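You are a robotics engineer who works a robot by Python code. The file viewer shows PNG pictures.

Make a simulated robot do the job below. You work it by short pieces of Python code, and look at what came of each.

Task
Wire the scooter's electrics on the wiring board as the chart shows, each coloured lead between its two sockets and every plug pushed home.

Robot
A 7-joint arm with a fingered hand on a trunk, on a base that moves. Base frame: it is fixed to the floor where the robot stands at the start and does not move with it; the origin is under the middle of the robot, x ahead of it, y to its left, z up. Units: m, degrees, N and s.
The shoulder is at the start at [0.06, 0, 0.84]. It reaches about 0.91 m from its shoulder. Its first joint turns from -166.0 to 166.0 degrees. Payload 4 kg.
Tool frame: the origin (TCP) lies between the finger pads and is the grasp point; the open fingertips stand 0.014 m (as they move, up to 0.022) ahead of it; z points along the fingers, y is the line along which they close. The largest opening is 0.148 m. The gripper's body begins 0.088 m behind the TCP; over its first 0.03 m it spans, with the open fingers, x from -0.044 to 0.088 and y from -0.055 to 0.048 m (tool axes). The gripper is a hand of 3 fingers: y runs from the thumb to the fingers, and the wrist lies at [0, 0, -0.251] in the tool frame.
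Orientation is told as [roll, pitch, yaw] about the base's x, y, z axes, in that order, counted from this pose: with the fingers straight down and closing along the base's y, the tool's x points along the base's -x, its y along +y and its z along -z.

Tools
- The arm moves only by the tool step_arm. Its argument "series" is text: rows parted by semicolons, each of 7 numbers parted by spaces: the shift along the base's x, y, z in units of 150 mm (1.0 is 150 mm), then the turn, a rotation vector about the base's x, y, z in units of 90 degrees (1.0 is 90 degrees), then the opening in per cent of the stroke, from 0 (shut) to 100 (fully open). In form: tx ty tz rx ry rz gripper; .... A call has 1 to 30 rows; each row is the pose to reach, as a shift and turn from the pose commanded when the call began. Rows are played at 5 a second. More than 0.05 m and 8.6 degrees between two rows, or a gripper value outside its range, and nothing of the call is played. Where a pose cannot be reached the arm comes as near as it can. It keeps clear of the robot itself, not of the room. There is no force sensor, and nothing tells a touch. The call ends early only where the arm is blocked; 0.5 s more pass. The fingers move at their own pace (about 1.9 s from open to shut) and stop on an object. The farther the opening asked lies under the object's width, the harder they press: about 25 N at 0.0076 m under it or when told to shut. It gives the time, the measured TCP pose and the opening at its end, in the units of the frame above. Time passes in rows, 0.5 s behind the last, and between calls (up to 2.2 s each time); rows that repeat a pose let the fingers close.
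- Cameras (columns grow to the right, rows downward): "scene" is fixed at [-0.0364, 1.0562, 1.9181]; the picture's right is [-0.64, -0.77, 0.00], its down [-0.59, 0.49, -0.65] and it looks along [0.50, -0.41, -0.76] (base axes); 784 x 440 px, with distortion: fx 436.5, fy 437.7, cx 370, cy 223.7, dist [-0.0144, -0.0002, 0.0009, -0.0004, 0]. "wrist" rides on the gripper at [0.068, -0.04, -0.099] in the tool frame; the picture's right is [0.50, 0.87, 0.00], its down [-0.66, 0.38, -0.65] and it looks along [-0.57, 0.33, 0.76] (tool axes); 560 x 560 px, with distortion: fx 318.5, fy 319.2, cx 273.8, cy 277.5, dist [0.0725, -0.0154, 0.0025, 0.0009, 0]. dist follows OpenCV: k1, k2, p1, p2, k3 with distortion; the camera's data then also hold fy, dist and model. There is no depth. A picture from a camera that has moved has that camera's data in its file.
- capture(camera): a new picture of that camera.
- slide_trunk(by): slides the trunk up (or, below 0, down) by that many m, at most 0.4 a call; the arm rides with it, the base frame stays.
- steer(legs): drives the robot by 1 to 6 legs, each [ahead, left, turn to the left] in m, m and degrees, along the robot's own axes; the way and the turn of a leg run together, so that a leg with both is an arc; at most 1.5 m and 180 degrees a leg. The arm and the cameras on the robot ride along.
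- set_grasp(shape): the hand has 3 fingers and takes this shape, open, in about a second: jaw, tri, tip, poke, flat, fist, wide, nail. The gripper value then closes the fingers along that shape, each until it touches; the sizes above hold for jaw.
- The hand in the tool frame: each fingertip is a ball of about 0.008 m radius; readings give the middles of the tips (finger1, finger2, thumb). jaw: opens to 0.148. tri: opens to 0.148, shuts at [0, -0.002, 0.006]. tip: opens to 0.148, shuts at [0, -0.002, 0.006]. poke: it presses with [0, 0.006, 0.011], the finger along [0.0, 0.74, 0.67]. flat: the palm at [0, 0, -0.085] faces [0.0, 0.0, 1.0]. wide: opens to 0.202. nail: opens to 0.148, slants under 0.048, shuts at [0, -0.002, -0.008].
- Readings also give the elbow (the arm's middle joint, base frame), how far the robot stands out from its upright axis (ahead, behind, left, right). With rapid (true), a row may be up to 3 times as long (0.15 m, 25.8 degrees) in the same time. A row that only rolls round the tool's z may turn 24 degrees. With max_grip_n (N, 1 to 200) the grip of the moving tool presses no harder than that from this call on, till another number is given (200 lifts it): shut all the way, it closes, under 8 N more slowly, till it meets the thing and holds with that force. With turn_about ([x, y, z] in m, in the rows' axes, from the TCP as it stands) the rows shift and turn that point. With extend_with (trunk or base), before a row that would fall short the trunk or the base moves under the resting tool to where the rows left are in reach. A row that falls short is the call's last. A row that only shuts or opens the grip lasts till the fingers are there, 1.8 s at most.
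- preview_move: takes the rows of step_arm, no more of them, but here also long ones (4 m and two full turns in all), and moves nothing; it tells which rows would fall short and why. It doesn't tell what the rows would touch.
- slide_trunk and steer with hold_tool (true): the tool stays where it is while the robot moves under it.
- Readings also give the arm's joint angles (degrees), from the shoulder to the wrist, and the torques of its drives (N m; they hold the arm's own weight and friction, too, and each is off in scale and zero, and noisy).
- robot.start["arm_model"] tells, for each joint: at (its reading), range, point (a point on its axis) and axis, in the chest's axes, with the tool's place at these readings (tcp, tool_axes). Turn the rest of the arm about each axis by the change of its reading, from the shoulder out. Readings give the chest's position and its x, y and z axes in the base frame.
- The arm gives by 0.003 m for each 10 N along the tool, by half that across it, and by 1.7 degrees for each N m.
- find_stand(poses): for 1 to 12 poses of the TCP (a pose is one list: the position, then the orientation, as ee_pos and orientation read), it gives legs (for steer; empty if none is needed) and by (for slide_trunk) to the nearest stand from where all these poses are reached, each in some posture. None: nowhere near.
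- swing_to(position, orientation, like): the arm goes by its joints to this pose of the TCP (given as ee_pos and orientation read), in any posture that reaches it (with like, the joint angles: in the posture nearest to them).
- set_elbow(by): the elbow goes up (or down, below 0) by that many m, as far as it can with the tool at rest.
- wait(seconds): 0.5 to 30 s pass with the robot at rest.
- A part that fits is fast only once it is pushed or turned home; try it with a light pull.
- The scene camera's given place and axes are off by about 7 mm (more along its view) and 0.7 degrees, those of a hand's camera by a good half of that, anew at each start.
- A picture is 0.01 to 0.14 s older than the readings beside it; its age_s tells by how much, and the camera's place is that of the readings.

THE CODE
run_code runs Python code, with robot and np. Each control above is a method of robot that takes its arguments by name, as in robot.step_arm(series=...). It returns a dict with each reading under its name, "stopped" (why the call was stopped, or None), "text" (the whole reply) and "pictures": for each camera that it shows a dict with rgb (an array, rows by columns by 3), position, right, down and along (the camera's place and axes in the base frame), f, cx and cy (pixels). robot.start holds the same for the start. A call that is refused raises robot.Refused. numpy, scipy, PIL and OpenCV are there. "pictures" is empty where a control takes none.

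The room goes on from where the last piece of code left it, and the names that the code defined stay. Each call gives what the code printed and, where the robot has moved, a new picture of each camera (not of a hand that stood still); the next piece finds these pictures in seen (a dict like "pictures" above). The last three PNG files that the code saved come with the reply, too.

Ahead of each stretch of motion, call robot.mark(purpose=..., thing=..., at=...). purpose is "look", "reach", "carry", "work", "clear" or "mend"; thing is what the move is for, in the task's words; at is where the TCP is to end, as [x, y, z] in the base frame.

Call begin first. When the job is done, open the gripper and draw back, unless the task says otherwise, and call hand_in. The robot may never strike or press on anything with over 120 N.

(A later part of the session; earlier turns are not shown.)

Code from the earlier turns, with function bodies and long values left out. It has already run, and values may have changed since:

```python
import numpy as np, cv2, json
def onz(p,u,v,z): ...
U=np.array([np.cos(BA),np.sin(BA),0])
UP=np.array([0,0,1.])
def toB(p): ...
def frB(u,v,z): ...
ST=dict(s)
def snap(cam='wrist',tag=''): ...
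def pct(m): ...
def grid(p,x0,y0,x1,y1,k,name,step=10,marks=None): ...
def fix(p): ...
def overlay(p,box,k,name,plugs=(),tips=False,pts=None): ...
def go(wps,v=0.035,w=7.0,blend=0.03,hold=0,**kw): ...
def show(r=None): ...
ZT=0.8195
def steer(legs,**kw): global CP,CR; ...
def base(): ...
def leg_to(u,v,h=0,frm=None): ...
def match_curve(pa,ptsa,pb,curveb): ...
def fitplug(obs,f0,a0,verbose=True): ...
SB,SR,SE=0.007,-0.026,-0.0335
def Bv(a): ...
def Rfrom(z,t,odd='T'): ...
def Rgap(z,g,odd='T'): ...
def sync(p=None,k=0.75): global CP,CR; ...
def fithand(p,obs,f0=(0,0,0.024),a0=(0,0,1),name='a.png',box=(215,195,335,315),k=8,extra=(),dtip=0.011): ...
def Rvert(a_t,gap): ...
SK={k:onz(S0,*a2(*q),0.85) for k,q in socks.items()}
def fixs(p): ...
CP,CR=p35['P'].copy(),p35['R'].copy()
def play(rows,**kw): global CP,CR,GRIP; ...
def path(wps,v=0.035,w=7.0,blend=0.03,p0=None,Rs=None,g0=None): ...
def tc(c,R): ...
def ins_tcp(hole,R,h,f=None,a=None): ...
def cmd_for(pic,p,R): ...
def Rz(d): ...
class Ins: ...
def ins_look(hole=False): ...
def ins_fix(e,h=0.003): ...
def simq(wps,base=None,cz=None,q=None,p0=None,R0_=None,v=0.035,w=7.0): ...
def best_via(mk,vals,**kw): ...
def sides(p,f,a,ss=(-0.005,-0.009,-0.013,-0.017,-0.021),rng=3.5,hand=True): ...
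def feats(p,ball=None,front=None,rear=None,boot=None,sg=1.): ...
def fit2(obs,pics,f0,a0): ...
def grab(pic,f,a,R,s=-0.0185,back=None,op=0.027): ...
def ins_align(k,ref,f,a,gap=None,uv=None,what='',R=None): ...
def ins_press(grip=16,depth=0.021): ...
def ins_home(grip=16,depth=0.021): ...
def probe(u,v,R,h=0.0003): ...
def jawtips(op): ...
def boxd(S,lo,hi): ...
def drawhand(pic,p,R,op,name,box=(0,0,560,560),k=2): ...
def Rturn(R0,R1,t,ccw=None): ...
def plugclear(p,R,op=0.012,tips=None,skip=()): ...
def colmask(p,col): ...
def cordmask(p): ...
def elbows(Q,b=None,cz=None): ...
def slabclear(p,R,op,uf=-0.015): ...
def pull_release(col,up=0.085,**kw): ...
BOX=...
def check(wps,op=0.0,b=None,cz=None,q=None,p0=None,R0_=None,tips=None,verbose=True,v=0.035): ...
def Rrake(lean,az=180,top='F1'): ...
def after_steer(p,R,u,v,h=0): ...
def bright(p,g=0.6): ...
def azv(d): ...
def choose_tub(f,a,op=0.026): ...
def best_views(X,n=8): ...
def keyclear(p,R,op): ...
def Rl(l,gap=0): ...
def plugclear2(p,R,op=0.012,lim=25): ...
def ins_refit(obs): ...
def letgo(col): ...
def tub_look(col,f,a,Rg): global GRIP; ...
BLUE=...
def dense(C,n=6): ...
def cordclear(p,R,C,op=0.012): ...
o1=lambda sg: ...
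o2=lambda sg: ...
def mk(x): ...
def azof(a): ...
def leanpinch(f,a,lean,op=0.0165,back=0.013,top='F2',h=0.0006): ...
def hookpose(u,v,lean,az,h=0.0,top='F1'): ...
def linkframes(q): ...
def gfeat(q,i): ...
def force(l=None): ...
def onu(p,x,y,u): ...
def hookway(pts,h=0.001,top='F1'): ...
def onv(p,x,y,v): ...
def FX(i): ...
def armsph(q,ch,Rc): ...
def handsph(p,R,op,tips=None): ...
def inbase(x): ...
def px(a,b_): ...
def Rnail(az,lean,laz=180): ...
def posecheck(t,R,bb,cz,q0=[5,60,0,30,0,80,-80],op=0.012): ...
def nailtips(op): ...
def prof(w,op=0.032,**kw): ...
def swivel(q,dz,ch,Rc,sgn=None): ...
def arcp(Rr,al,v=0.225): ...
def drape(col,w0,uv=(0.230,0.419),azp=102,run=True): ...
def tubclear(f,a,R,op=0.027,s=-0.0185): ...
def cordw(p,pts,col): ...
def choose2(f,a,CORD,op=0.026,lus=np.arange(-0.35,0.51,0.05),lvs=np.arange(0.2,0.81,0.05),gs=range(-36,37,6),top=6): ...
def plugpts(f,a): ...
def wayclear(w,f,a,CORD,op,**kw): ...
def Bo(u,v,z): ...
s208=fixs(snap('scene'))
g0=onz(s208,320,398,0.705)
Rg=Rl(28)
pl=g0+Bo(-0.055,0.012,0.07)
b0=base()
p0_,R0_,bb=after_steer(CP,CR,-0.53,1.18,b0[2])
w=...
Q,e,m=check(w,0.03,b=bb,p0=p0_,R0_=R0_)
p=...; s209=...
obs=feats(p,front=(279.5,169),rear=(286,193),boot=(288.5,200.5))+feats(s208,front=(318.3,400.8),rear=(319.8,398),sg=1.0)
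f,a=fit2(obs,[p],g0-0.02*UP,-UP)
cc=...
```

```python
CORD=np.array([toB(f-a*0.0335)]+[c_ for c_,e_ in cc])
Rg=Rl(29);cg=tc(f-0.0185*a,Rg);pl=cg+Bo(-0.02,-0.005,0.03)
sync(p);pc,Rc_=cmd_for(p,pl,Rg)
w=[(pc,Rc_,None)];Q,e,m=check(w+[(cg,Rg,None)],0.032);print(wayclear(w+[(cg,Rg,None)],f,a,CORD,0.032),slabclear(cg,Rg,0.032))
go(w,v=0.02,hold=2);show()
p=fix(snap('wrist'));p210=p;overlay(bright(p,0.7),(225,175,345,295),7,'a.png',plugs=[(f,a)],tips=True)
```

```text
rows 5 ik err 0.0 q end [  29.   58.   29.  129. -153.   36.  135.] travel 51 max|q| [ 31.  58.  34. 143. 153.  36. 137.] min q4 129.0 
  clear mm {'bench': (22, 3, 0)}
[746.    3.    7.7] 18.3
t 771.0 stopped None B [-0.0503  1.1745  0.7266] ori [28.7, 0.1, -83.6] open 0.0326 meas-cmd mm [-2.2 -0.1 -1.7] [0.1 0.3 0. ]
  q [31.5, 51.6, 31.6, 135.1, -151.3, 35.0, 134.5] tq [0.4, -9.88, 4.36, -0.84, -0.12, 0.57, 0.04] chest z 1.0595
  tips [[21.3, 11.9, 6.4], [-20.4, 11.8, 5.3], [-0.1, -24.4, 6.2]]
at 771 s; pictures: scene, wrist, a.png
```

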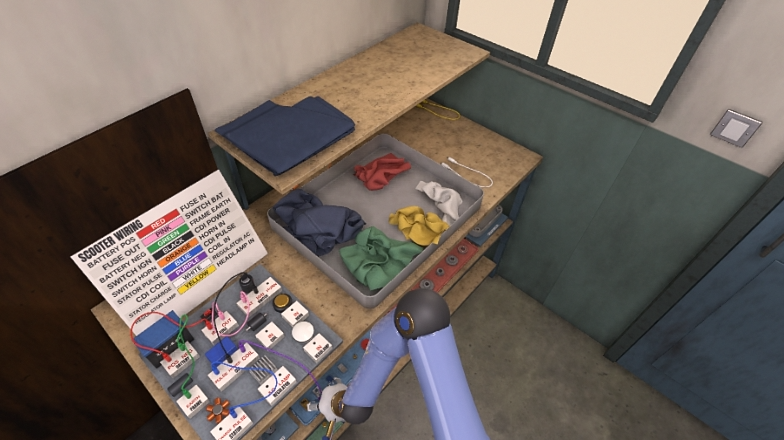

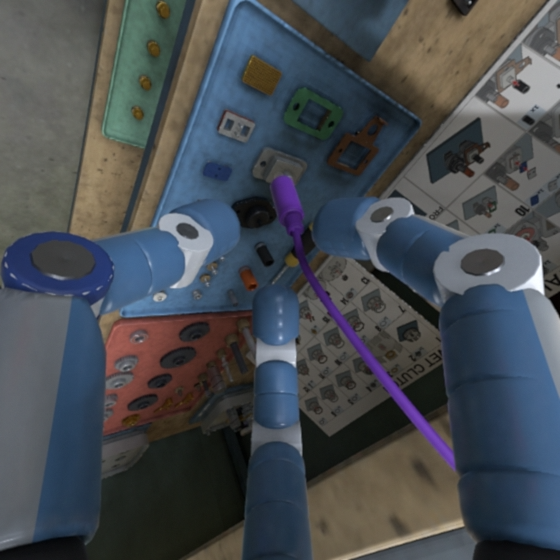

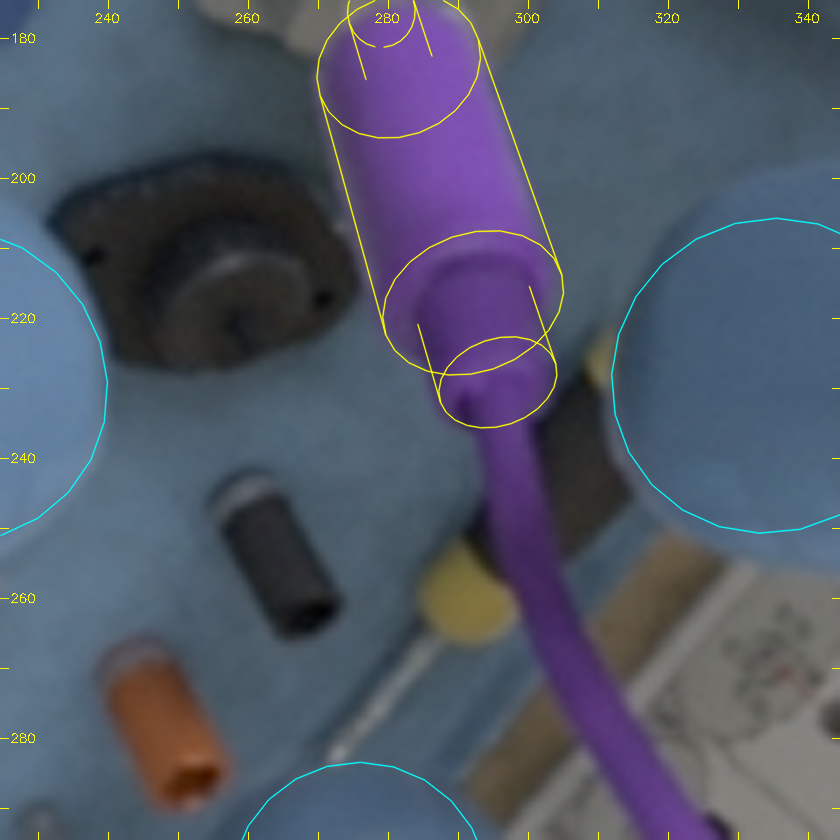

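```python
obs+=feats(p,front=(281.5,184.5),rear=(291.5,218),boot=(294.8,229.3),sg=0.7)
f,a=fitplug(obs,f,a);print(toB(f-0.0185*a),Bv(a))
Rg=Rgap(Rl(29)[:,2],Rz(-8)@U);c=f-0.0185*a;cg=tc(c,Rg);pc,Rc_=cmd_for(p,cg,Rg)
w=[(pc+Bo(-0.004,-0.002,0.012),Rc_,None),(pc,Rc_,None)];print(wayclear(w,f,a,CORD,0.032))
go(w,v=0.014,blend=0.005,hold=1);show()
p=fix(snap('wrist'));p211=p;e=p['R'].T@(c-p['P'])-[0,0,0.006];print('centre error (tool mm)',(e*1e3).round(1))
overlay(bright(p,0.7),(215,195,335,315),7,'a.png',plugs=[(f,a)],tips=True)
```

```text
res [-0.3  0.5 -0.   0.6 -0.3  0.7  0.1  0.1  0.   0.9  0.1 -0.3  0.1 -0.1  0.1 -0.5] sd mm [2.  0.9 2.1] deg [1.4 0.8]
[-0.0225  1.1774  0.6898] [ 0.2508  0.0932 -0.9635]
[743.3   5.1   6.5]
t 772.7 stopped None B [-0.0242  1.1766  0.6952] ori [28.9, 4.3, -91.6] open 0.0326 meas-cmd mm [-0.1 -0.8 -0.6] [-0.   0.1  0.1]
  q [32.0, 60.0, 32.9, 128.3, -149.9, 37.4, 138.1] tq [0.39, -10.5, 4.95, -0.38, -0.08, 0.34, -0.04] chest z 1.06
  tips [[21.3, 11.9, 6.4], [-20.4, 11.8, 5.3], [-0.1, -24.4, 6.2]]
centre error (tool mm) [-0.1 -1.4 -0.5]
at 773 s; pictures: scene, wrist, a.png
```

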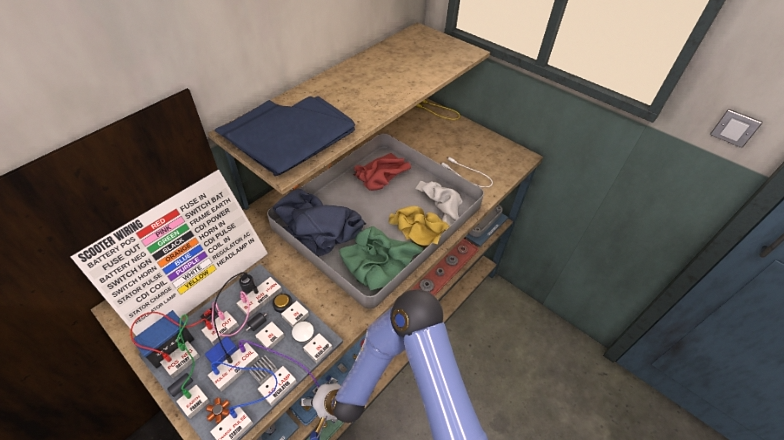

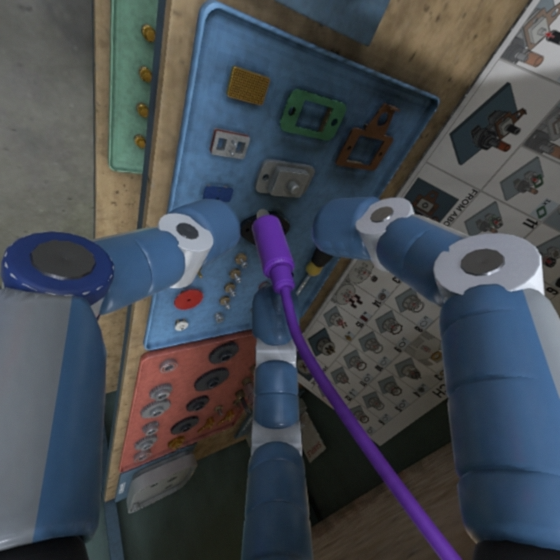

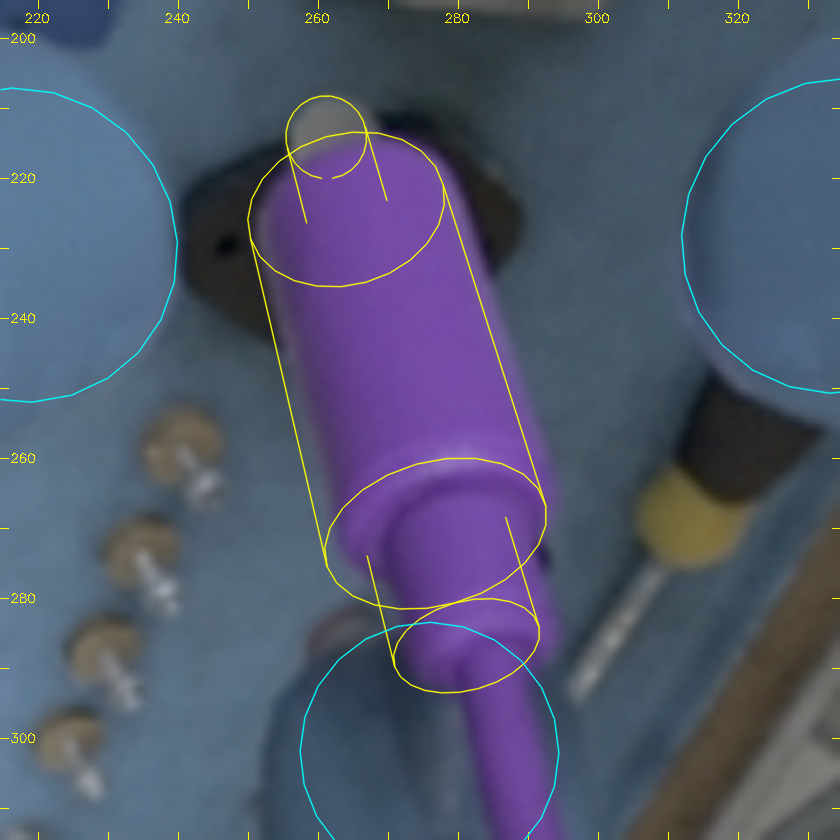

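```python
play([(CP+p['R']@np.array([0,-0.0005,0]),CR,pct(0.009))]*2,max_grip_n=7);show()
p=fix(snap('wrist'));p212=p;grid(bright(p,0.7),215,195,335,315,7,'a.png')
```

```text
t 774.0 stopped None B [-0.025   1.1781  0.6945] ori [28.9, 4.3, -91.6] open 0.0121 meas-cmd mm [-0.7  0.6 -1.1] [-0.   0.1  0.1]
  q [31.9, 60.1, 32.9, 128.4, -149.9, 37.6, 138.2] tq [0.4, -10.29, 4.84, -0.79, -0.13, 0.43, -0.02] chest z 1.06
  tips [[10.9, 5.7, 5.6], [-10.0, 6.1, 5.3], [0.4, -11.1, 5.1]]
at 774 s; pictures: scene, wrist, a.png
```

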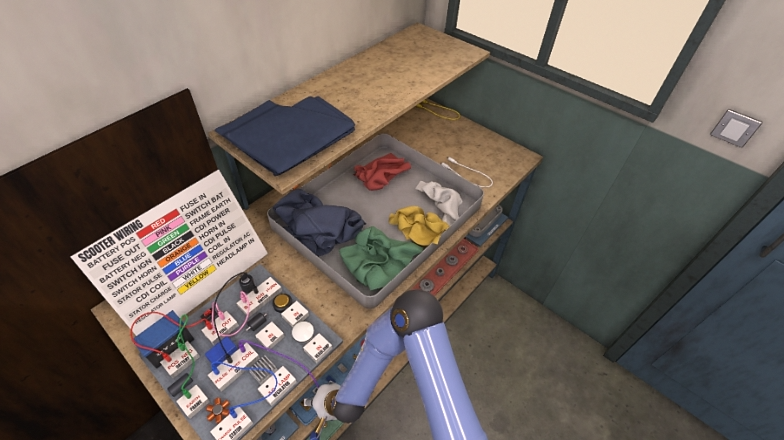

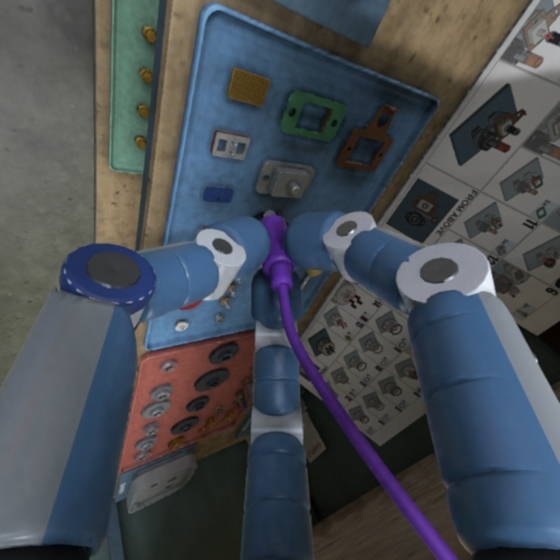

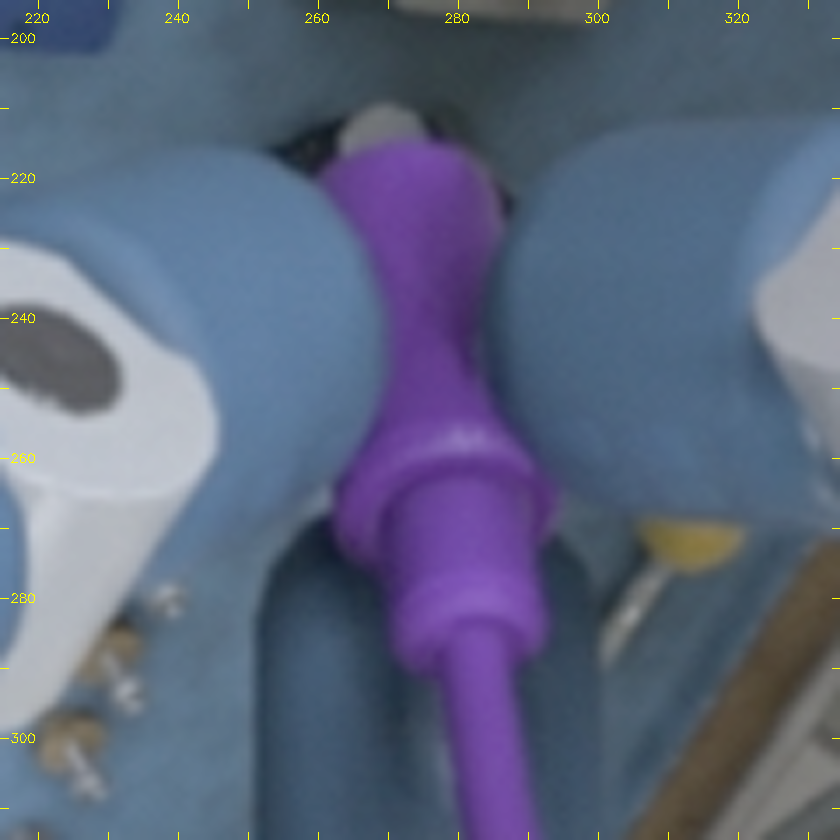

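```python
fh,ah=fithand(p,[(SB,269.3,215.5,1.0),(0.,272,225.5,1.3),(SR,278.3,267,1.0),(SE,281.7,283.5,1.0),('w',SR,31.5,1)],(0,-0.002,0.024),(0,-0.15,0.98),dtip=0.012,name='c.png')
k='COIL_IN';sync(p)
for gap in (20,50,75):
  Ri=Rvert(ah,gap);ph=ins_tcp(SK[k],Ri,0.025,fh,ah)
  def mk(x):
    l,g,v=x
    return [(CP+Bo(-0.024,0,0.03),None,None),(frB(-0.07,v,0.82),Rl(l,g),None),(frB(-0.055,v,0.92),Rl(l*0.7,g),None),(frB(0.02,1.16,1.0),Rturn(Rl(l*0.7,g),Ri,0.4),None),(frB(0.13,1.17,0.985),Rturn(Rl(l*0.7,g),Ri,0.9),None),(ph+0.02*UP,Ri,None),(ph,Ri,None)]
  print(gap,Bv(Ri[:,2]).round(2));x=best_via(mk,[(l,g,v) for l in (15,25) for g in (-35,-15,0,20) for v in (1.14,1.18)],v=0.026)
```

```text
res [ 0.3 -0.  -0.5 -0.2  0.6  0.9 -0.2 -0.8  0.6  0.4 -0.1 -0.3 -0.3] sd mm [0.4 0.4 0.7] deg [0.9 0.7]
f [ 1.  -2.8 25.8] a [ 0.042 -0.154  0.987] theta 9.2 tips along [-20.8 -22.  -19.1] dist [12.  11.6 11.4]
20 [ 0.16  0.01 -0.99]
452 ((25, 20, 1.18), array([ -10.,   49.,  -19.,   64., -162.,  -60.,  151.]), np.float64(0.0))
455 ((25, 20, 1.14), array([ -10.,   49.,  -19.,   64., -162.,  -60.,  151.]), np.float64(0.0))
472 ((15, 20, 1.14), array([ -12.,   50.,  -22.,   64., -159.,  -60.,  149.]), np.float64(0.0))
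50 [ 0.13  0.09 -0.99]
449 ((25, 20, 1.14), array([  -4.,   50.,  -11.,   61., -164.,  -63.,  120.]), np.float64(0.0))
456 ((25, 20, 1.18), array([  -4.,   50.,  -11.,   61., -164.,  -63.,  120.]), np.float64(0.0))
478 ((15, 20, 1.14), array([  -5.,   50.,  -14.,   61., -161.,  -63.,  119.]), np.float64(0.0))
75 [ 0.08  0.14 -0.99]
478 ((25, 20, 1.14), array([  -1.,   53.,   -8.,   55., -164.,  -69.,   95.]), np.float64(0.0))
485 ((25, 20, 1.18), array([  -1.,   53.,   -8.,   55., -164.,  -69.,   95.]), np.float64(0.0))
509 ((15, 20, 1.14), array([  -1.,   53.,   -9.,   55., -163.,  -69.,   95.]), np.float64(0.0))
at 774 s; pictures: c.png
```

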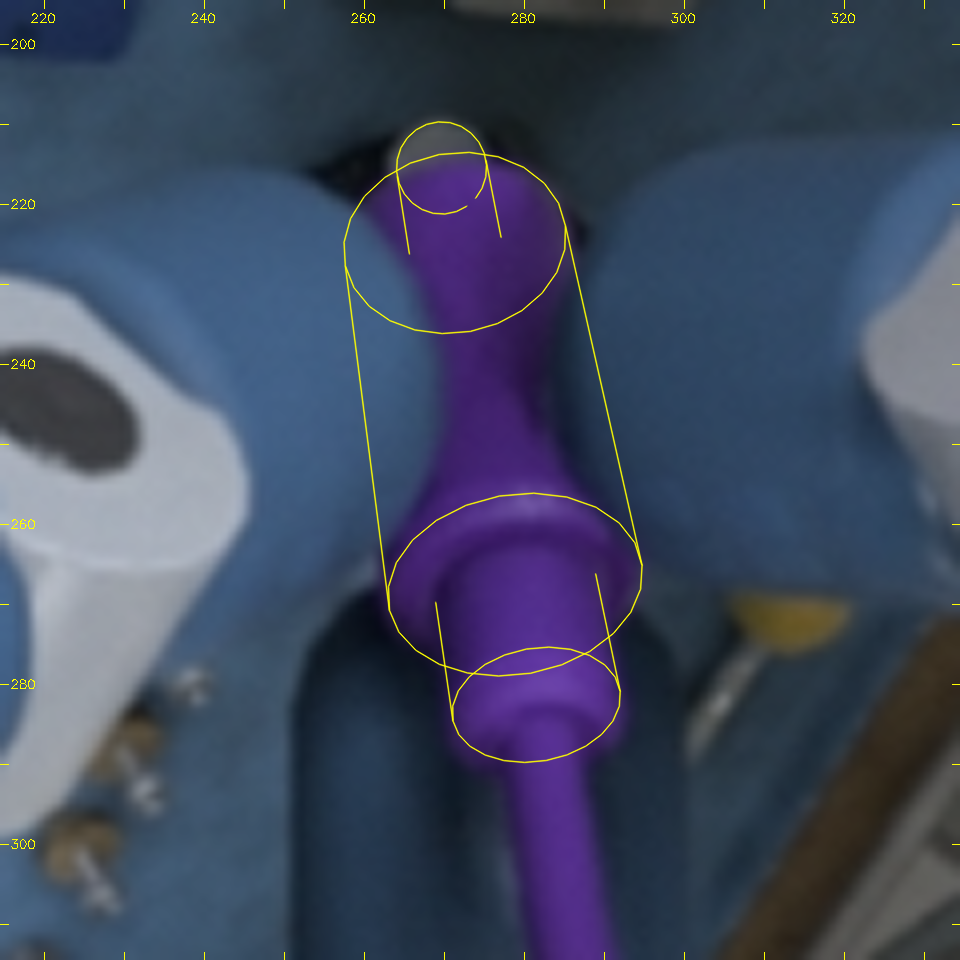

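```python
gap=55;Ri=Rvert(ah,gap);ph=ins_tcp(SK[k],Ri,0.025,fh,ah)
def mk(x):
    l,g,v,l2=x
    R1=Rgap(Rl(l,g)[:,2],Rz(-8)@U);R2=Rgap(Rl(l2,g)[:,2],Rz(0)@U)
    return [(CP+Bo(-0.024,0,0.03),None,None),(frB(-0.065,v,0.82),R1,None),(frB(-0.05,v,0.92),R2,None),(frB(0.02,1.16,1.0),Rturn(R2,Ri,0.4),None),(frB(0.13,1.17,0.985),Rturn(R2,Ri,0.9),None),(ph+0.02*UP,Ri,None),(ph,Ri,None)]
out=[]
for x in [(l,g,v,l2) for l in (20,28) for g in (-35,-15,0,20,35) for v in (1.13,1.16,1.19) for l2 in (8,18)]:
    Q,e=simq(mk(x),v=0.026);out.append((np.abs(np.diff(Q,axis=0)).sum(),x,Q[-1].round(0),round(e,4),np.abs(np.diff(Q,axis=0)).max().round(0)))
for o in [o for o in sorted(out,key=lambda o:o[0]) if o[2][5]>0][:8]: print(o)
```

```text
(np.float64(625.4511630616935), (28, -35, 1.19, 18), array([ 26.,  60.,  53.,  60., -42.,  70., -37.]), np.float64(0.0002), np.float64(18.0))
(np.float64(631.2813565872639), (28, -35, 1.19, 8), array([ 27.,  61.,  56.,  60., -44.,  70., -36.]), np.float64(0.0001), np.float64(24.0))
(np.float64(638.9017905658069), (28, -35, 1.16, 18), array([ 25.,  59.,  51.,  60., -40.,  69., -37.]), np.float64(0.0002), np.float64(20.0))
(np.float64(646.6527075927968), (28, -35, 1.16, 8), array([ 26.,  60.,  54.,  60., -42.,  70., -36.]), np.float64(0.0002), np.float64(27.0))
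(np.float64(650.3024859830475), (20, -35, 1.19, 18), array([ 25.,  60.,  52.,  60., -40.,  69., -37.]), np.float64(0.0002), np.float64(24.0))
(np.float64(650.542322724015), (28, -35, 1.13, 18), array([ 25.,  59.,  49.,  60., -38.,  68., -38.]), np.float64(0.0002), np.float64(23.0))
(np.float64(654.8565575187595), (20, -35, 1.19, 8), array([ 26.,  61.,  54.,  60., -43.,  70., -36.]), np.float64(0.0001), np.float64(26.0))
(np.float64(661.1866693571006), (28, -35, 1.13, 8), array([ 25.,  60.,  52.,  60., -41.,  69., -37.]), np.float64(0.0002), np.float64(32.0))
at 774 s; pictures: none, as the robot has not moved
```

```python
w=mk((28,-35,1.175,18));Q,e,m=check(w,0.012,v=0.026);print(min(slabclear(t,R,0.012) for t,R,g in path(w)[1:]),min(cordclear(t,R,BLUE)[0] for t,R,g in path(w)))
robot.mark(purpose='carry',thing='second purple plug to COIL IN socket',at=list(map(float,ph)))
go(w,v=0.026,blend=0.02,hold=2);show();print(force()[0],toB(ST['elbow']))
p=fix(snap('wrist'));p213=p;s213=fixs(snap('scene'))
overlay(bright(p,0.8),(215,165,335,315),7,'a.png',plugs=[(p['P']+p['R']@fh,p['R']@ah)],pts=[SK[k]])
```

```text
rows 23 ik err 0.0002 q end [ 25.  60.  52.  60. -41.  69. -37.] travel 632 max|q| [ 41.  60.  54. 137. 150.  71. 139.] min q4 60.0 
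  clear mm {'bench': (18, 1, 0)}
11.0 54
t 779.4 stopped None B [0.157  1.1803 0.9217] ori [9.0, -2.4, -29.4] open 0.0114 meas-cmd mm [-1.5 -2.3  1.5] [ 0.1 -0.1 -0.4]
  q [25.9, 59.8, 53.7, 60.6, -41.9, 69.7, -35.9] tq [0.0, -13.95, 6.39, -5.27, 0.13, -0.05, -0.04] chest z 1.0581
  tips [[10.9, 5.7, 5.6], [-10.0, 6.1, 5.3], [0.4, -11.1, 5.1]]
[ 0.2 -0.2 -0.6] [-0.1866  1.0746  1.2079]
at 779 s; pictures: scene, wrist, a.png
```

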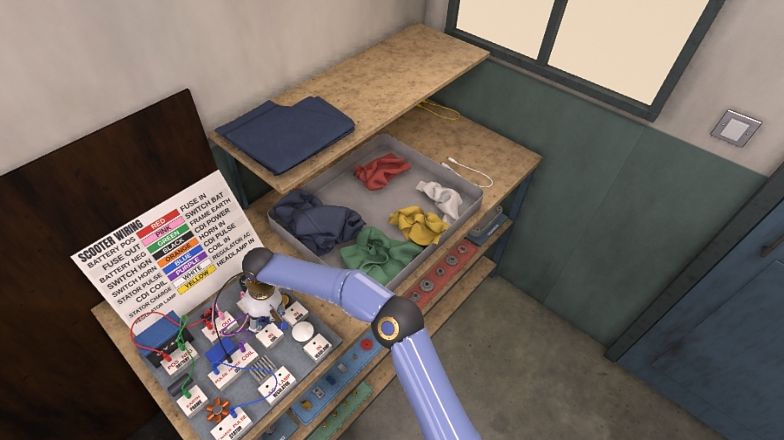

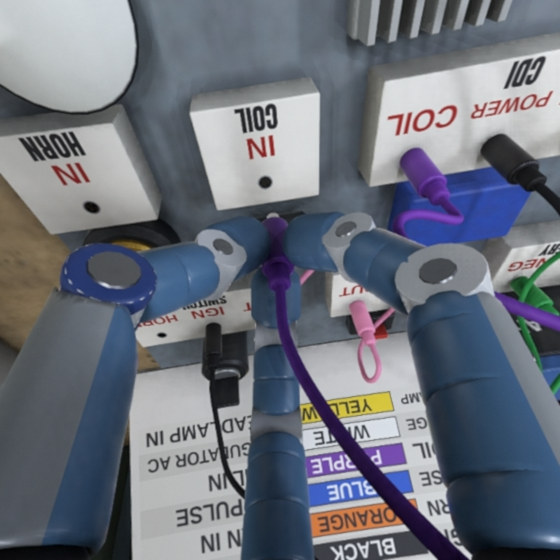

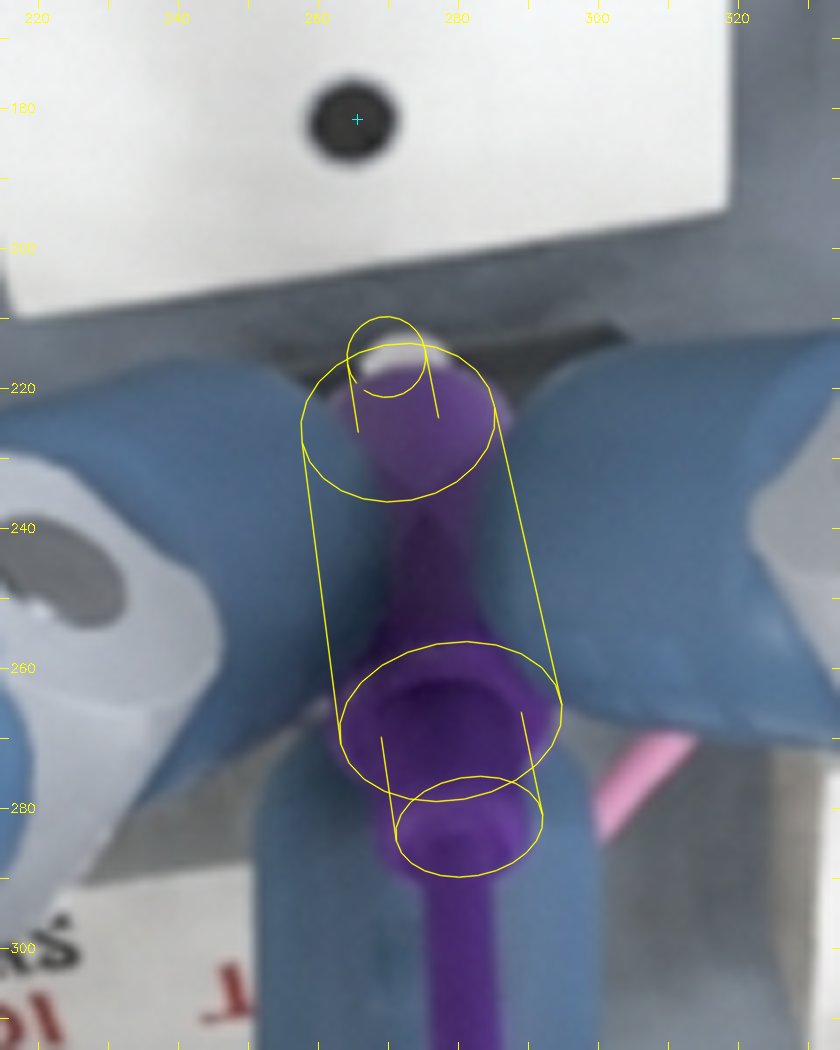

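```python
fh,ah=fithand(p,[(SB,272,217.7,1.0),(0.,273.8,227.5,1.3),(SR,277.3,267,1.0),(SE,278.8,283,1.0),('w',SR,31.5,1)],fh,ah,dtip=0.012,name='c.png')
ins_align('COIL_IN',p,fh,ah,gap=55,what='purple plug into COIL IN')
```

```text
res [ 0.4  0.  -0.4 -0.4  0.2  0.9  0.2 -0.8  0.7  0.7 -0.2 -0.5 -0.3] sd mm [0.5 0.4 0.7] deg [0.9 0.7]
f [ 0.7 -1.6 25.7] a [ 0.033 -0.088  0.996] theta 5.4 tips along [-20.4 -21.4 -19.7] dist [12.2 11.6 11.3]
hole corr 0.99
hole [0.1598 1.1829 0.8598] was [0.1596 1.1834 0.8598]
  hole seen [0.7 1.  0. ] corr 0.98
tip-hole mm [-1.2  0.1  4.2] axis [ 0.002 -0.002 -1.   ]
t 780.6 stopped None B [0.1581 1.184  0.8994] ori [5.0, -2.0, -28.7] open 0.0114 meas-cmd mm [-1.9  0.2  1.5] [-0.  -0.2 -0.3]
  q [22.2, 62.5, 50.9, 57.1, -43.4, 72.2, -36.0] tq [0.6, -14.25, 6.42, -4.8, 0.08, -0.22, -0.02] chest z 1.0581
  tips [[10.9, 5.7, 5.6], [-10.0, 6.1, 5.3], [0.4, -11.1, 5.1]]
at 781 s; pictures: scene, wrist, c.png, a.png
```

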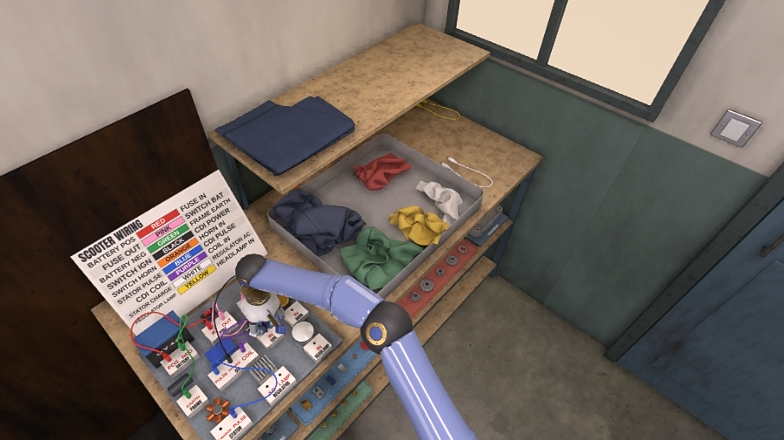

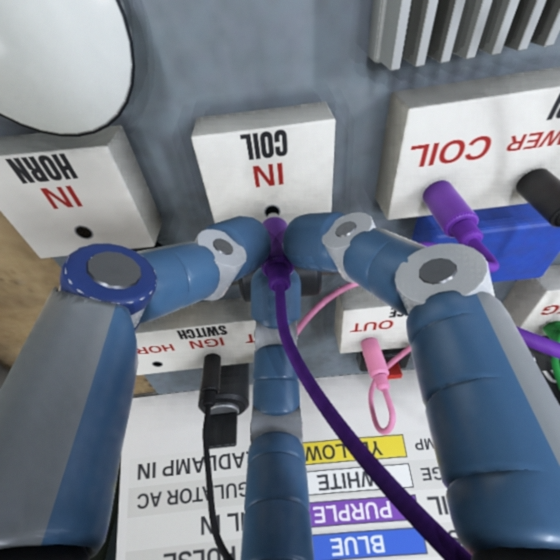

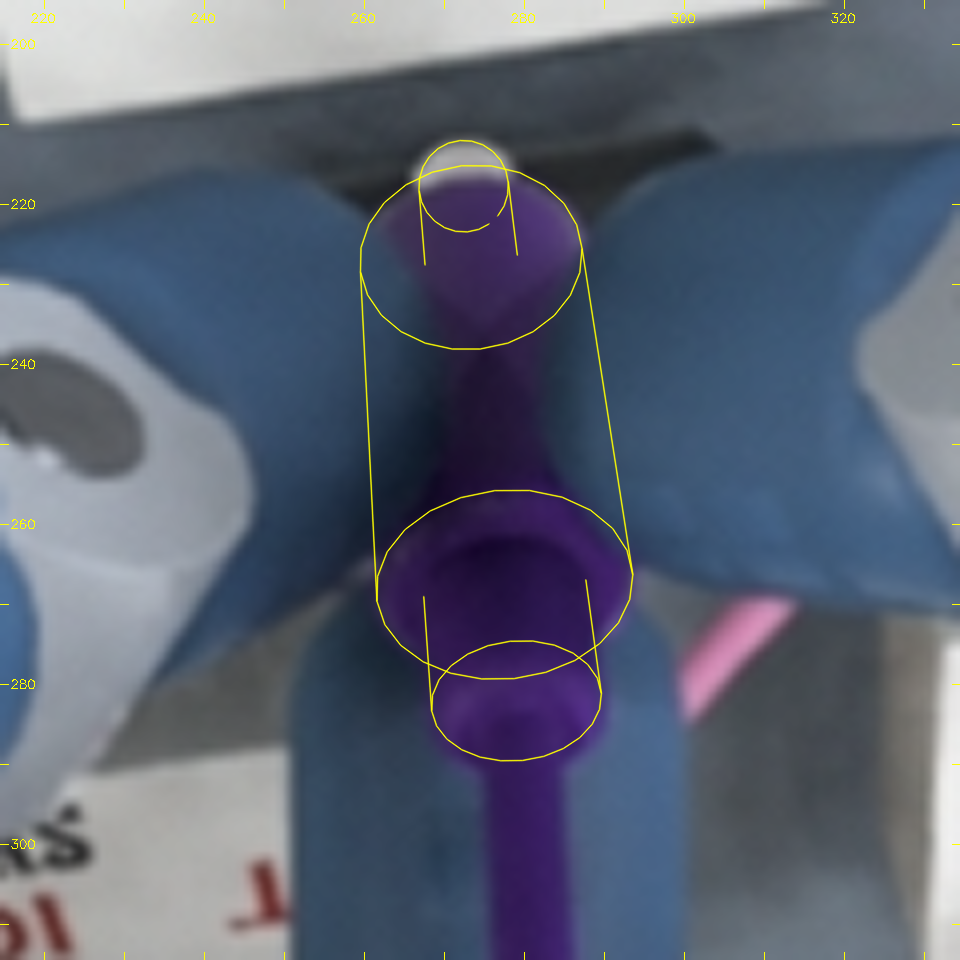

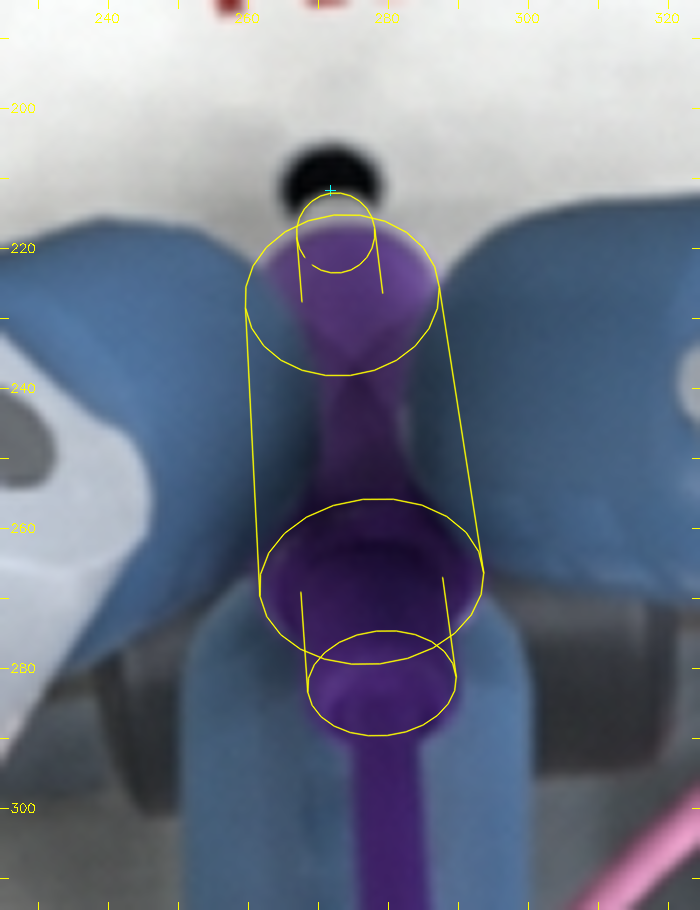

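```python
ok=ins_press();print(force()[0])
```

```text
reg [ 0.5 -0.7  0.3] score 0.99 TCP [0.1595 1.1821 0.8913]
tip-hole mm [ 0.3 -0.4 -3.8] axis [ 0.003 -0.002 -1.   ]
half in, F 1.7 shift [ 0. -0.  0.]
t 783.1 stopped None B [0.1593 1.1827 0.8817] ori [5.3, -2.2, -28.8] open 0.0115 meas-cmd mm [-1.5 -0.7  9. ] [ 0.2 -0.5 -0.4]
  q [22.0, 63.8, 50.0, 57.4, -43.8, 70.2, -35.9] tq [0.5, -7.54, 1.3, -0.83, -0.02, -0.08, 0.02] chest z 1.0579
  tips [[9.7, 4.8, 4.0], [-9.2, 5.3, 3.4], [0.6, -10.4, 4.7]]
  reg [ 0.3 -0.2  0.1] score 0.98 TCP [0.1598 1.1822 0.8823]
tip-hole mm [  0.8  -0.3 -12.8] axis [ 0.006  0.    -1.   ]
pressed, F 13.4
[-0.1  0.4 14.1]
at 783 s; pictures: scene, wrist, b.png, a.png
```

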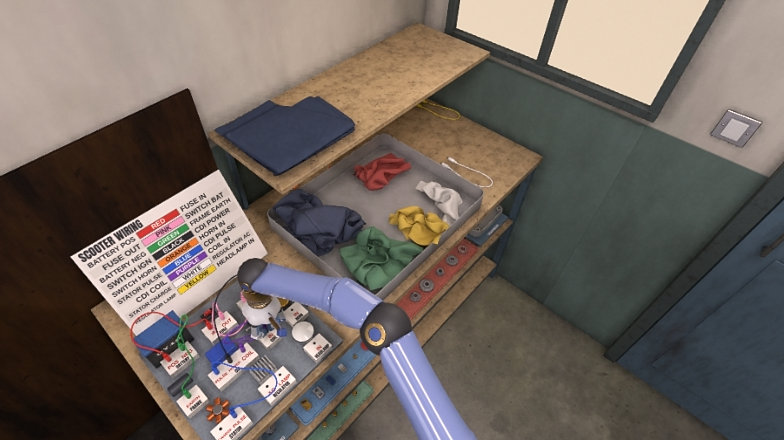

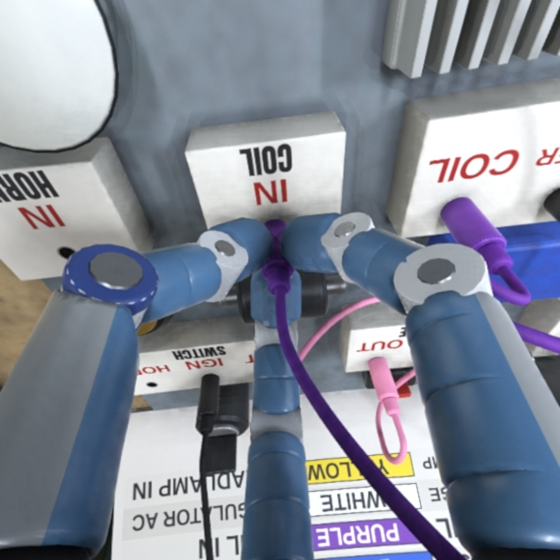

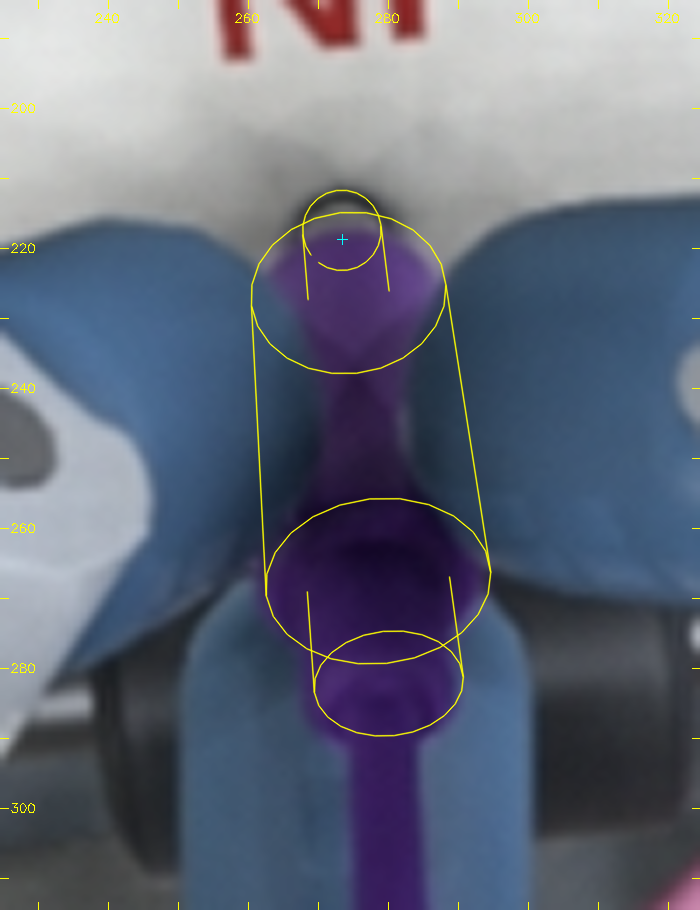

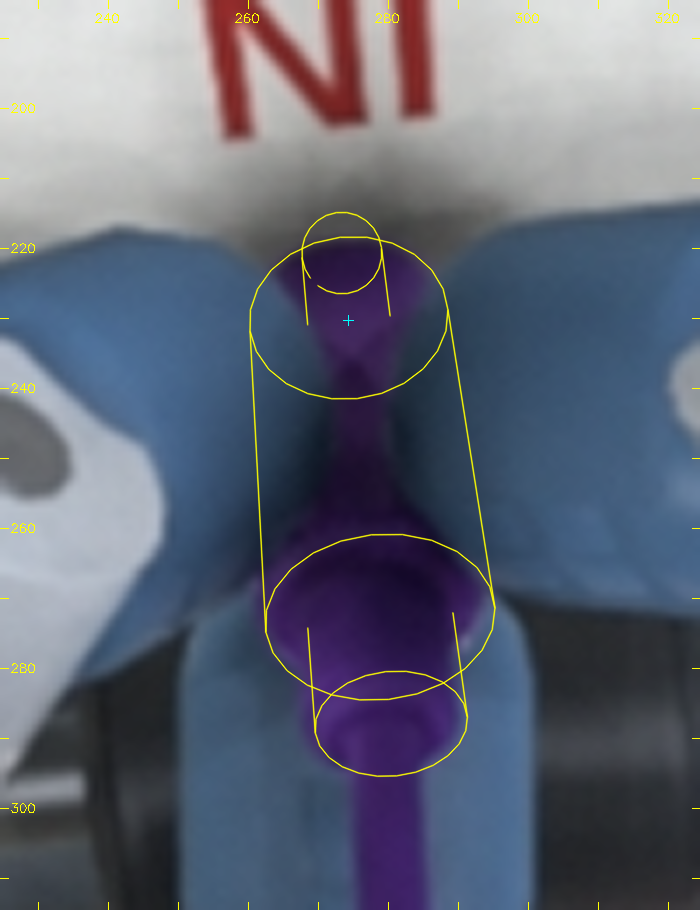

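```python
p=pull_release('purple',op=0.03,up=0.06);p214=p
```

```text
t 783.9 stopped None B [0.1612 1.1833 0.8838] ori [5.0, -1.9, -28.7] open 0.0112 meas-cmd mm [ 0.1 -0.1  0.6] [ 0.  -0.1 -0.3]
  q [21.8, 63.7, 49.9, 56.9, -43.5, 70.9, -36.2] tq [1.23, -15.1, 6.04, -6.06, -0.19, -0.7, -0.04] chest z 1.0579
  tips [[9.7, 4.8, 4.0], [-9.2, 5.3, 3.4], [-0.3, -11.7, 5.8]]
  reg [-0.3 -0.9 -0. ] score 0.98 TCP [0.1601 1.1822 0.8835]
tip-hole mm [  0.9  -0.3 -11.6] axis [ 0.    -0.002 -1.   ]
pull, F -1.6
rise mm 1.3
t 785.9 stopped None B [0.155  1.1802 0.9456] ori [5.0, -2.0, -28.7] open 0.0323 meas-cmd mm [-1.7 -0.3  3.8] [-0.  -0.2 -0.3]
  q [21.8, 58.9, 50.9, 54.3, -40.6, 76.8, -37.9] tq [0.45, -13.82, 5.23, -5.45, 0.05, 0.03, -0.06] chest z 1.0581
  tips [[19.6, 11.9, 5.9], [-20.4, 12.4, 6.6], [-0.4, -23.7, 6.0]]
at 786 s; pictures: scene, wrist, c.png, a.png
```

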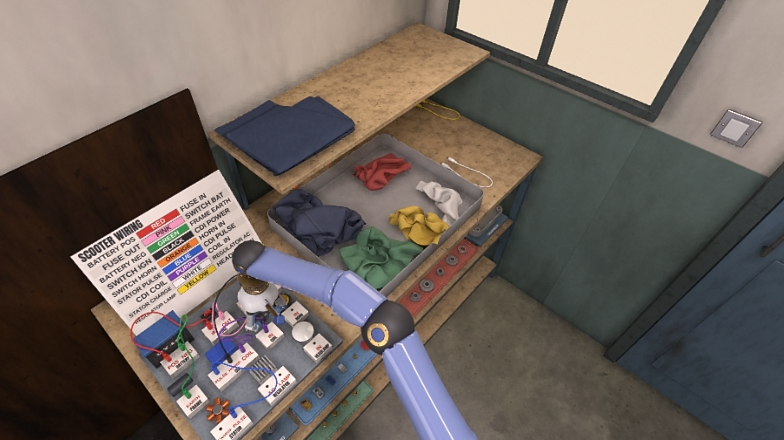

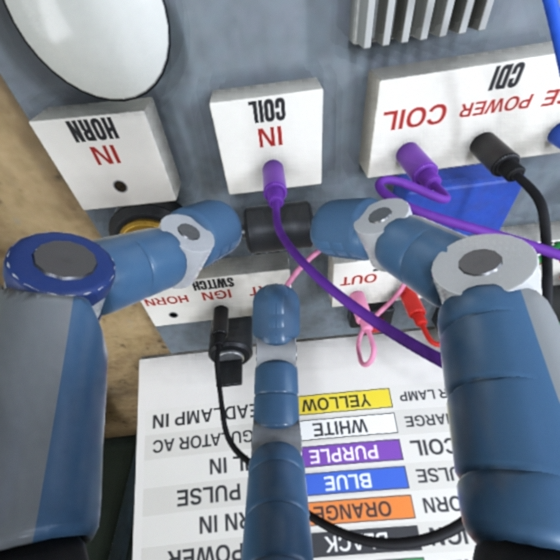

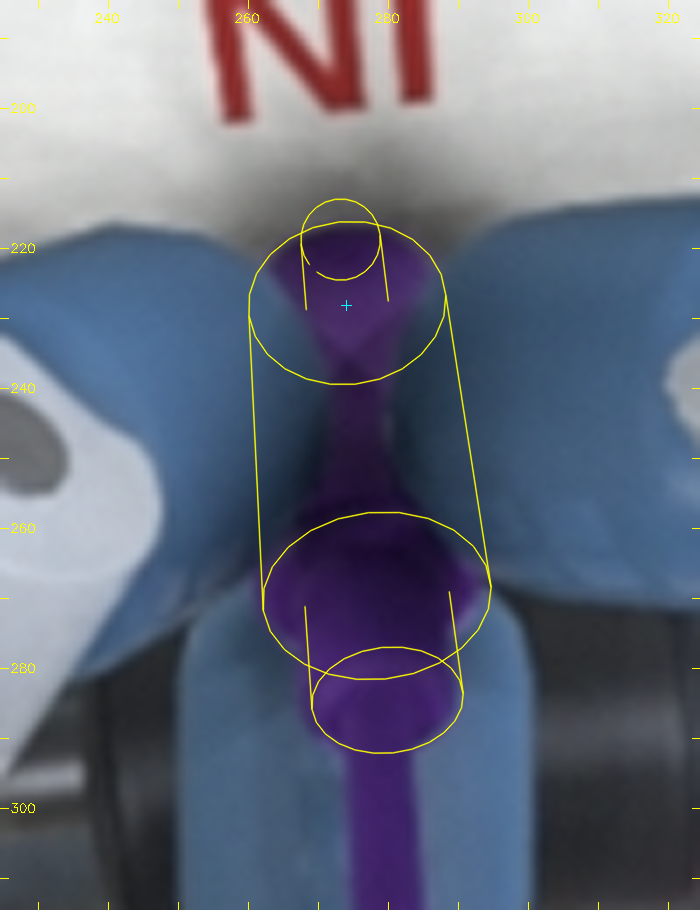

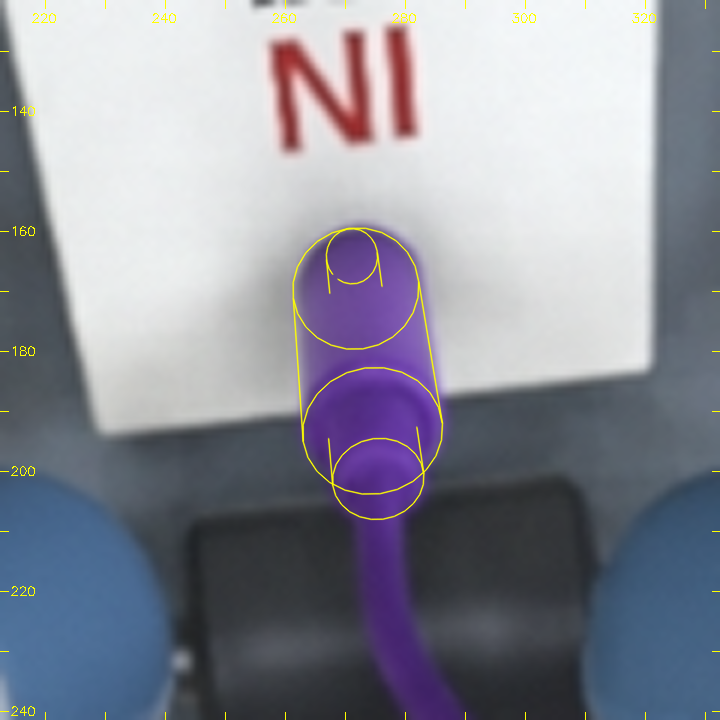

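```python
def widetips(): return np.array([[0.109*np.cos(np.radians(z)),0.109*np.sin(np.radians(z)),-0.012] for z in (30,150,-90)])
_hs=handsph
def handsph(p,R,op,tips=None):
    if op<0.19: return _hs(p,R,op,tips)
    o=[]
    for i,t in enumerate(widetips() if tips is None else tips):
        e=np.r_[t[:2],0]/np.hypot(*t[:2]);b=e*0.036-0.088*UP
        for x in np.linspace(0,1,14): o.append(np.r_[toB(p+R@(t+(b-t)*x)),0.009+0.005*min(1,x*2),i])
    for c,r in [((0,0,-0.115),0.048),((0.068,-0.04,-0.104),0.02),((0,0,-0.16),0.033),((0,0,-0.205),0.038),((0,0,-0.251),0.039)]: o.append(np.r_[toB(p+R@np.array(c)),r,3])
    return np.array(o)
def Rprong(lean,az=180,low='F2'):
    H=Rz(az)@U;return Rfrom(-np.sin(np.radians(lean))*H-np.cos(np.radians(lean))*UP,H,low)
def prong(u,v,lean,az=180,h=0.0,tip=None):
    R=Rprong(lean,az);return frB(u,v,ZT+0.009+h)-R@(widetips()[1] if tip is None else tip),R,None
BOX['post']=((0.585,0.055,0.8),(0.625,0.095,1.14))
Rk=Rprong(55)
w0=[(frB(0.11,1.15,1.01),Rturn(CR,Rk,(0.15,0.2)),None),(frB(0.0,1.2,1.06),Rturn(CR,Rk,(0.55,1.0)),None)]
Q,e,m=check(w0,0.03);q1=Q[-1]
for ub,vb,cz in ((-0.30,0.45,1.058),(-0.30,0.45,0.98),(-0.29,0.42,0.98),(-0.30,0.45,0.93)):
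    p1,R1,bb=after_steer(w0[-1][0],w0[-1][1],ub,vb,0);p1=p1+(cz-1.058)*UP
    w=[(frB(0.36,0.62,1.0),Rprong(62),None),prong(0.50,0.62,70,185,0.085),prong(0.545,0.62,70,185,0.05),prong(0.545,0.62,70,185),prong(0.545,0.45,70,180),prong(0.54,0.28,70,175),prong(0.46,0.18,68,172),prong(0.33,0.16,62,170)]
    print(ub,vb,cz,toB(p1).round(2));Q,e,m=check(w,0.2,b=bb,cz=cz,q=q1,p0=p1,R0_=R1)
    print(Q[::4].round(0).astype(int).tolist())
```

```text
rows 28 ik err 0.0001 q end [ 37.  -0.  39. 119.   1.  29. 121.] travel 417 max|q| [ 43.  59.  51. 119.  41.  77. 121.] min q4 54.0 
  clear mm {}
-0.3 0.45 1.058 [0.23 0.47 1.06]
rows 34 ik err 0.0002 q end [ 13.  48. -26.  98. -46. -40. 167.] travel 814 max|q| [ 69.  72.  60. 121.  46.  40. 172.] min q4 55.0 
  clear mm {'shelf': (-20, 4, 3), 'tubR': (30, 22, 1), 'tubB': (16, 11, 1), 'bench': (0, 30, 1), 'wallB': (12, 14, 0), 'post': (43, 27, 0)}
[[37, 0, 39, 119, 1, 29, 121], [-48, 12, -37, 121, -39, 5, 172], [-65, 45, -57, 108, -13, -16, 172], [-40, 55, -42, 77, -19, -13, 172], [-30, 72, -38, 57, -15, -11, 172], [-19, 68, -35, 63, -22, -20, 172], [-3, 67, -26, 61, -33, -22, 172], [9, 63, -22, 68, -41, -28, 172], [13, 51, -25, 92, -44, -38, 168]]
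-0.3 0.45 0.98 [0.23 0.47 0.98]
rows 34 ik err 0.005 q end [ 27.  36.  -7.  97. -58. -26. 168.] travel 837 max|q| [ 71.  62.  60. 119.  58.  29. 172.] min q4 55.0 
  clear mm {'shelf': (-7, 11, 4), 'tubR': (30, 22, 1), 'tubB': (17, 11, 1), 'bench': (0, 30, 1), 'wallB': (12, 14, 0), 'post': (43, 27, 0)}
[[37, 0, 39, 119, 1, 29, 121], [-26, 7, -12, 117, -43, 13, 172], [-63, 34, -56, 103, -22, -6, 172], [-33, 46, -30, 72, -29, -3, 172], [-26, 62, -28, 57, -27, -5, 172], [-14, 58, -24, 64, -33, -12, 171], [4, 57, -11, 61, -46, -13, 172], [19, 53, -3, 68, -56, -17, 172], [26, 40, -6, 91, -57, -25, 169]]
-0.29 0.42 0.98 [0.24 0.44 0.98]
rows 34 ik err 0.0108 q end [ 15.  34. -20. 103. -53. -31. 169.] travel 828 max|q| [ 77.  62.  64. 119.  53.  31. 172.] min q4 55.0 
  clear mm {'shelf': (-4, 11, 4), 'tubR': (30, 22, 1), 'tubB': (16, 11, 1), 'bench': (0, 30, 1), 'wallB': (13, 14, 0), 'post': (43, 27, 0)}
[[37, 0, 39, 119, 1, 29, 121], [-24, 6, -8, 118, -43, 15, 172], [-72, 35, -61, 105, -18, -3, 172], [-41, 46, -37, 76, -24, -2, 171], [-31, 62, -33, 57, -22, -3, 172], [-21, 58, -30, 67, -27, -13, 171], [-5, 56, -21, 67, -38, -16, 172], [9, 51, -16, 74, -47, -22, 172], [14, 38, -19, 97, -51, -30, 169]]
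-0.3 0.45 0.93 [0.23 0.47 0.93]
rows 34 ik err 0.0162 q end [ 58.  36.  35.  95. -61.  -6. 155.] travel 893 max|q| [ 70.  56.  59. 119.  61.  29. 172.] min q4 51.0 
  clear mm {'shelf': (-3, 11, 4), 'tubR': (30, 22, 1), 'tubB': (16, 11, 1), 'bench': (0, 30, 1), 'wallB': (12, 14, 0), 'post': (43, 27, 0)}
[[37, 0, 39, 119, 1, 29, 121], [23, 6, 40, 115, -45, 20, 172], [-63, 26, -53, 101, -28, 2, 172], [-28, 40, -21, 70, -30, 4, 165], [-21, 56, -18, 54, -29, 2, 165], [-7, 52, -10, 62, -34, -5, 162], [14, 53, 10, 60, -48, -3, 159], [35, 52, 28, 66, -58, -2, 154], [52, 39, 32, 89, -59, -6, 154]]
at 786 s; pictures: none, as the robot has not moved
```

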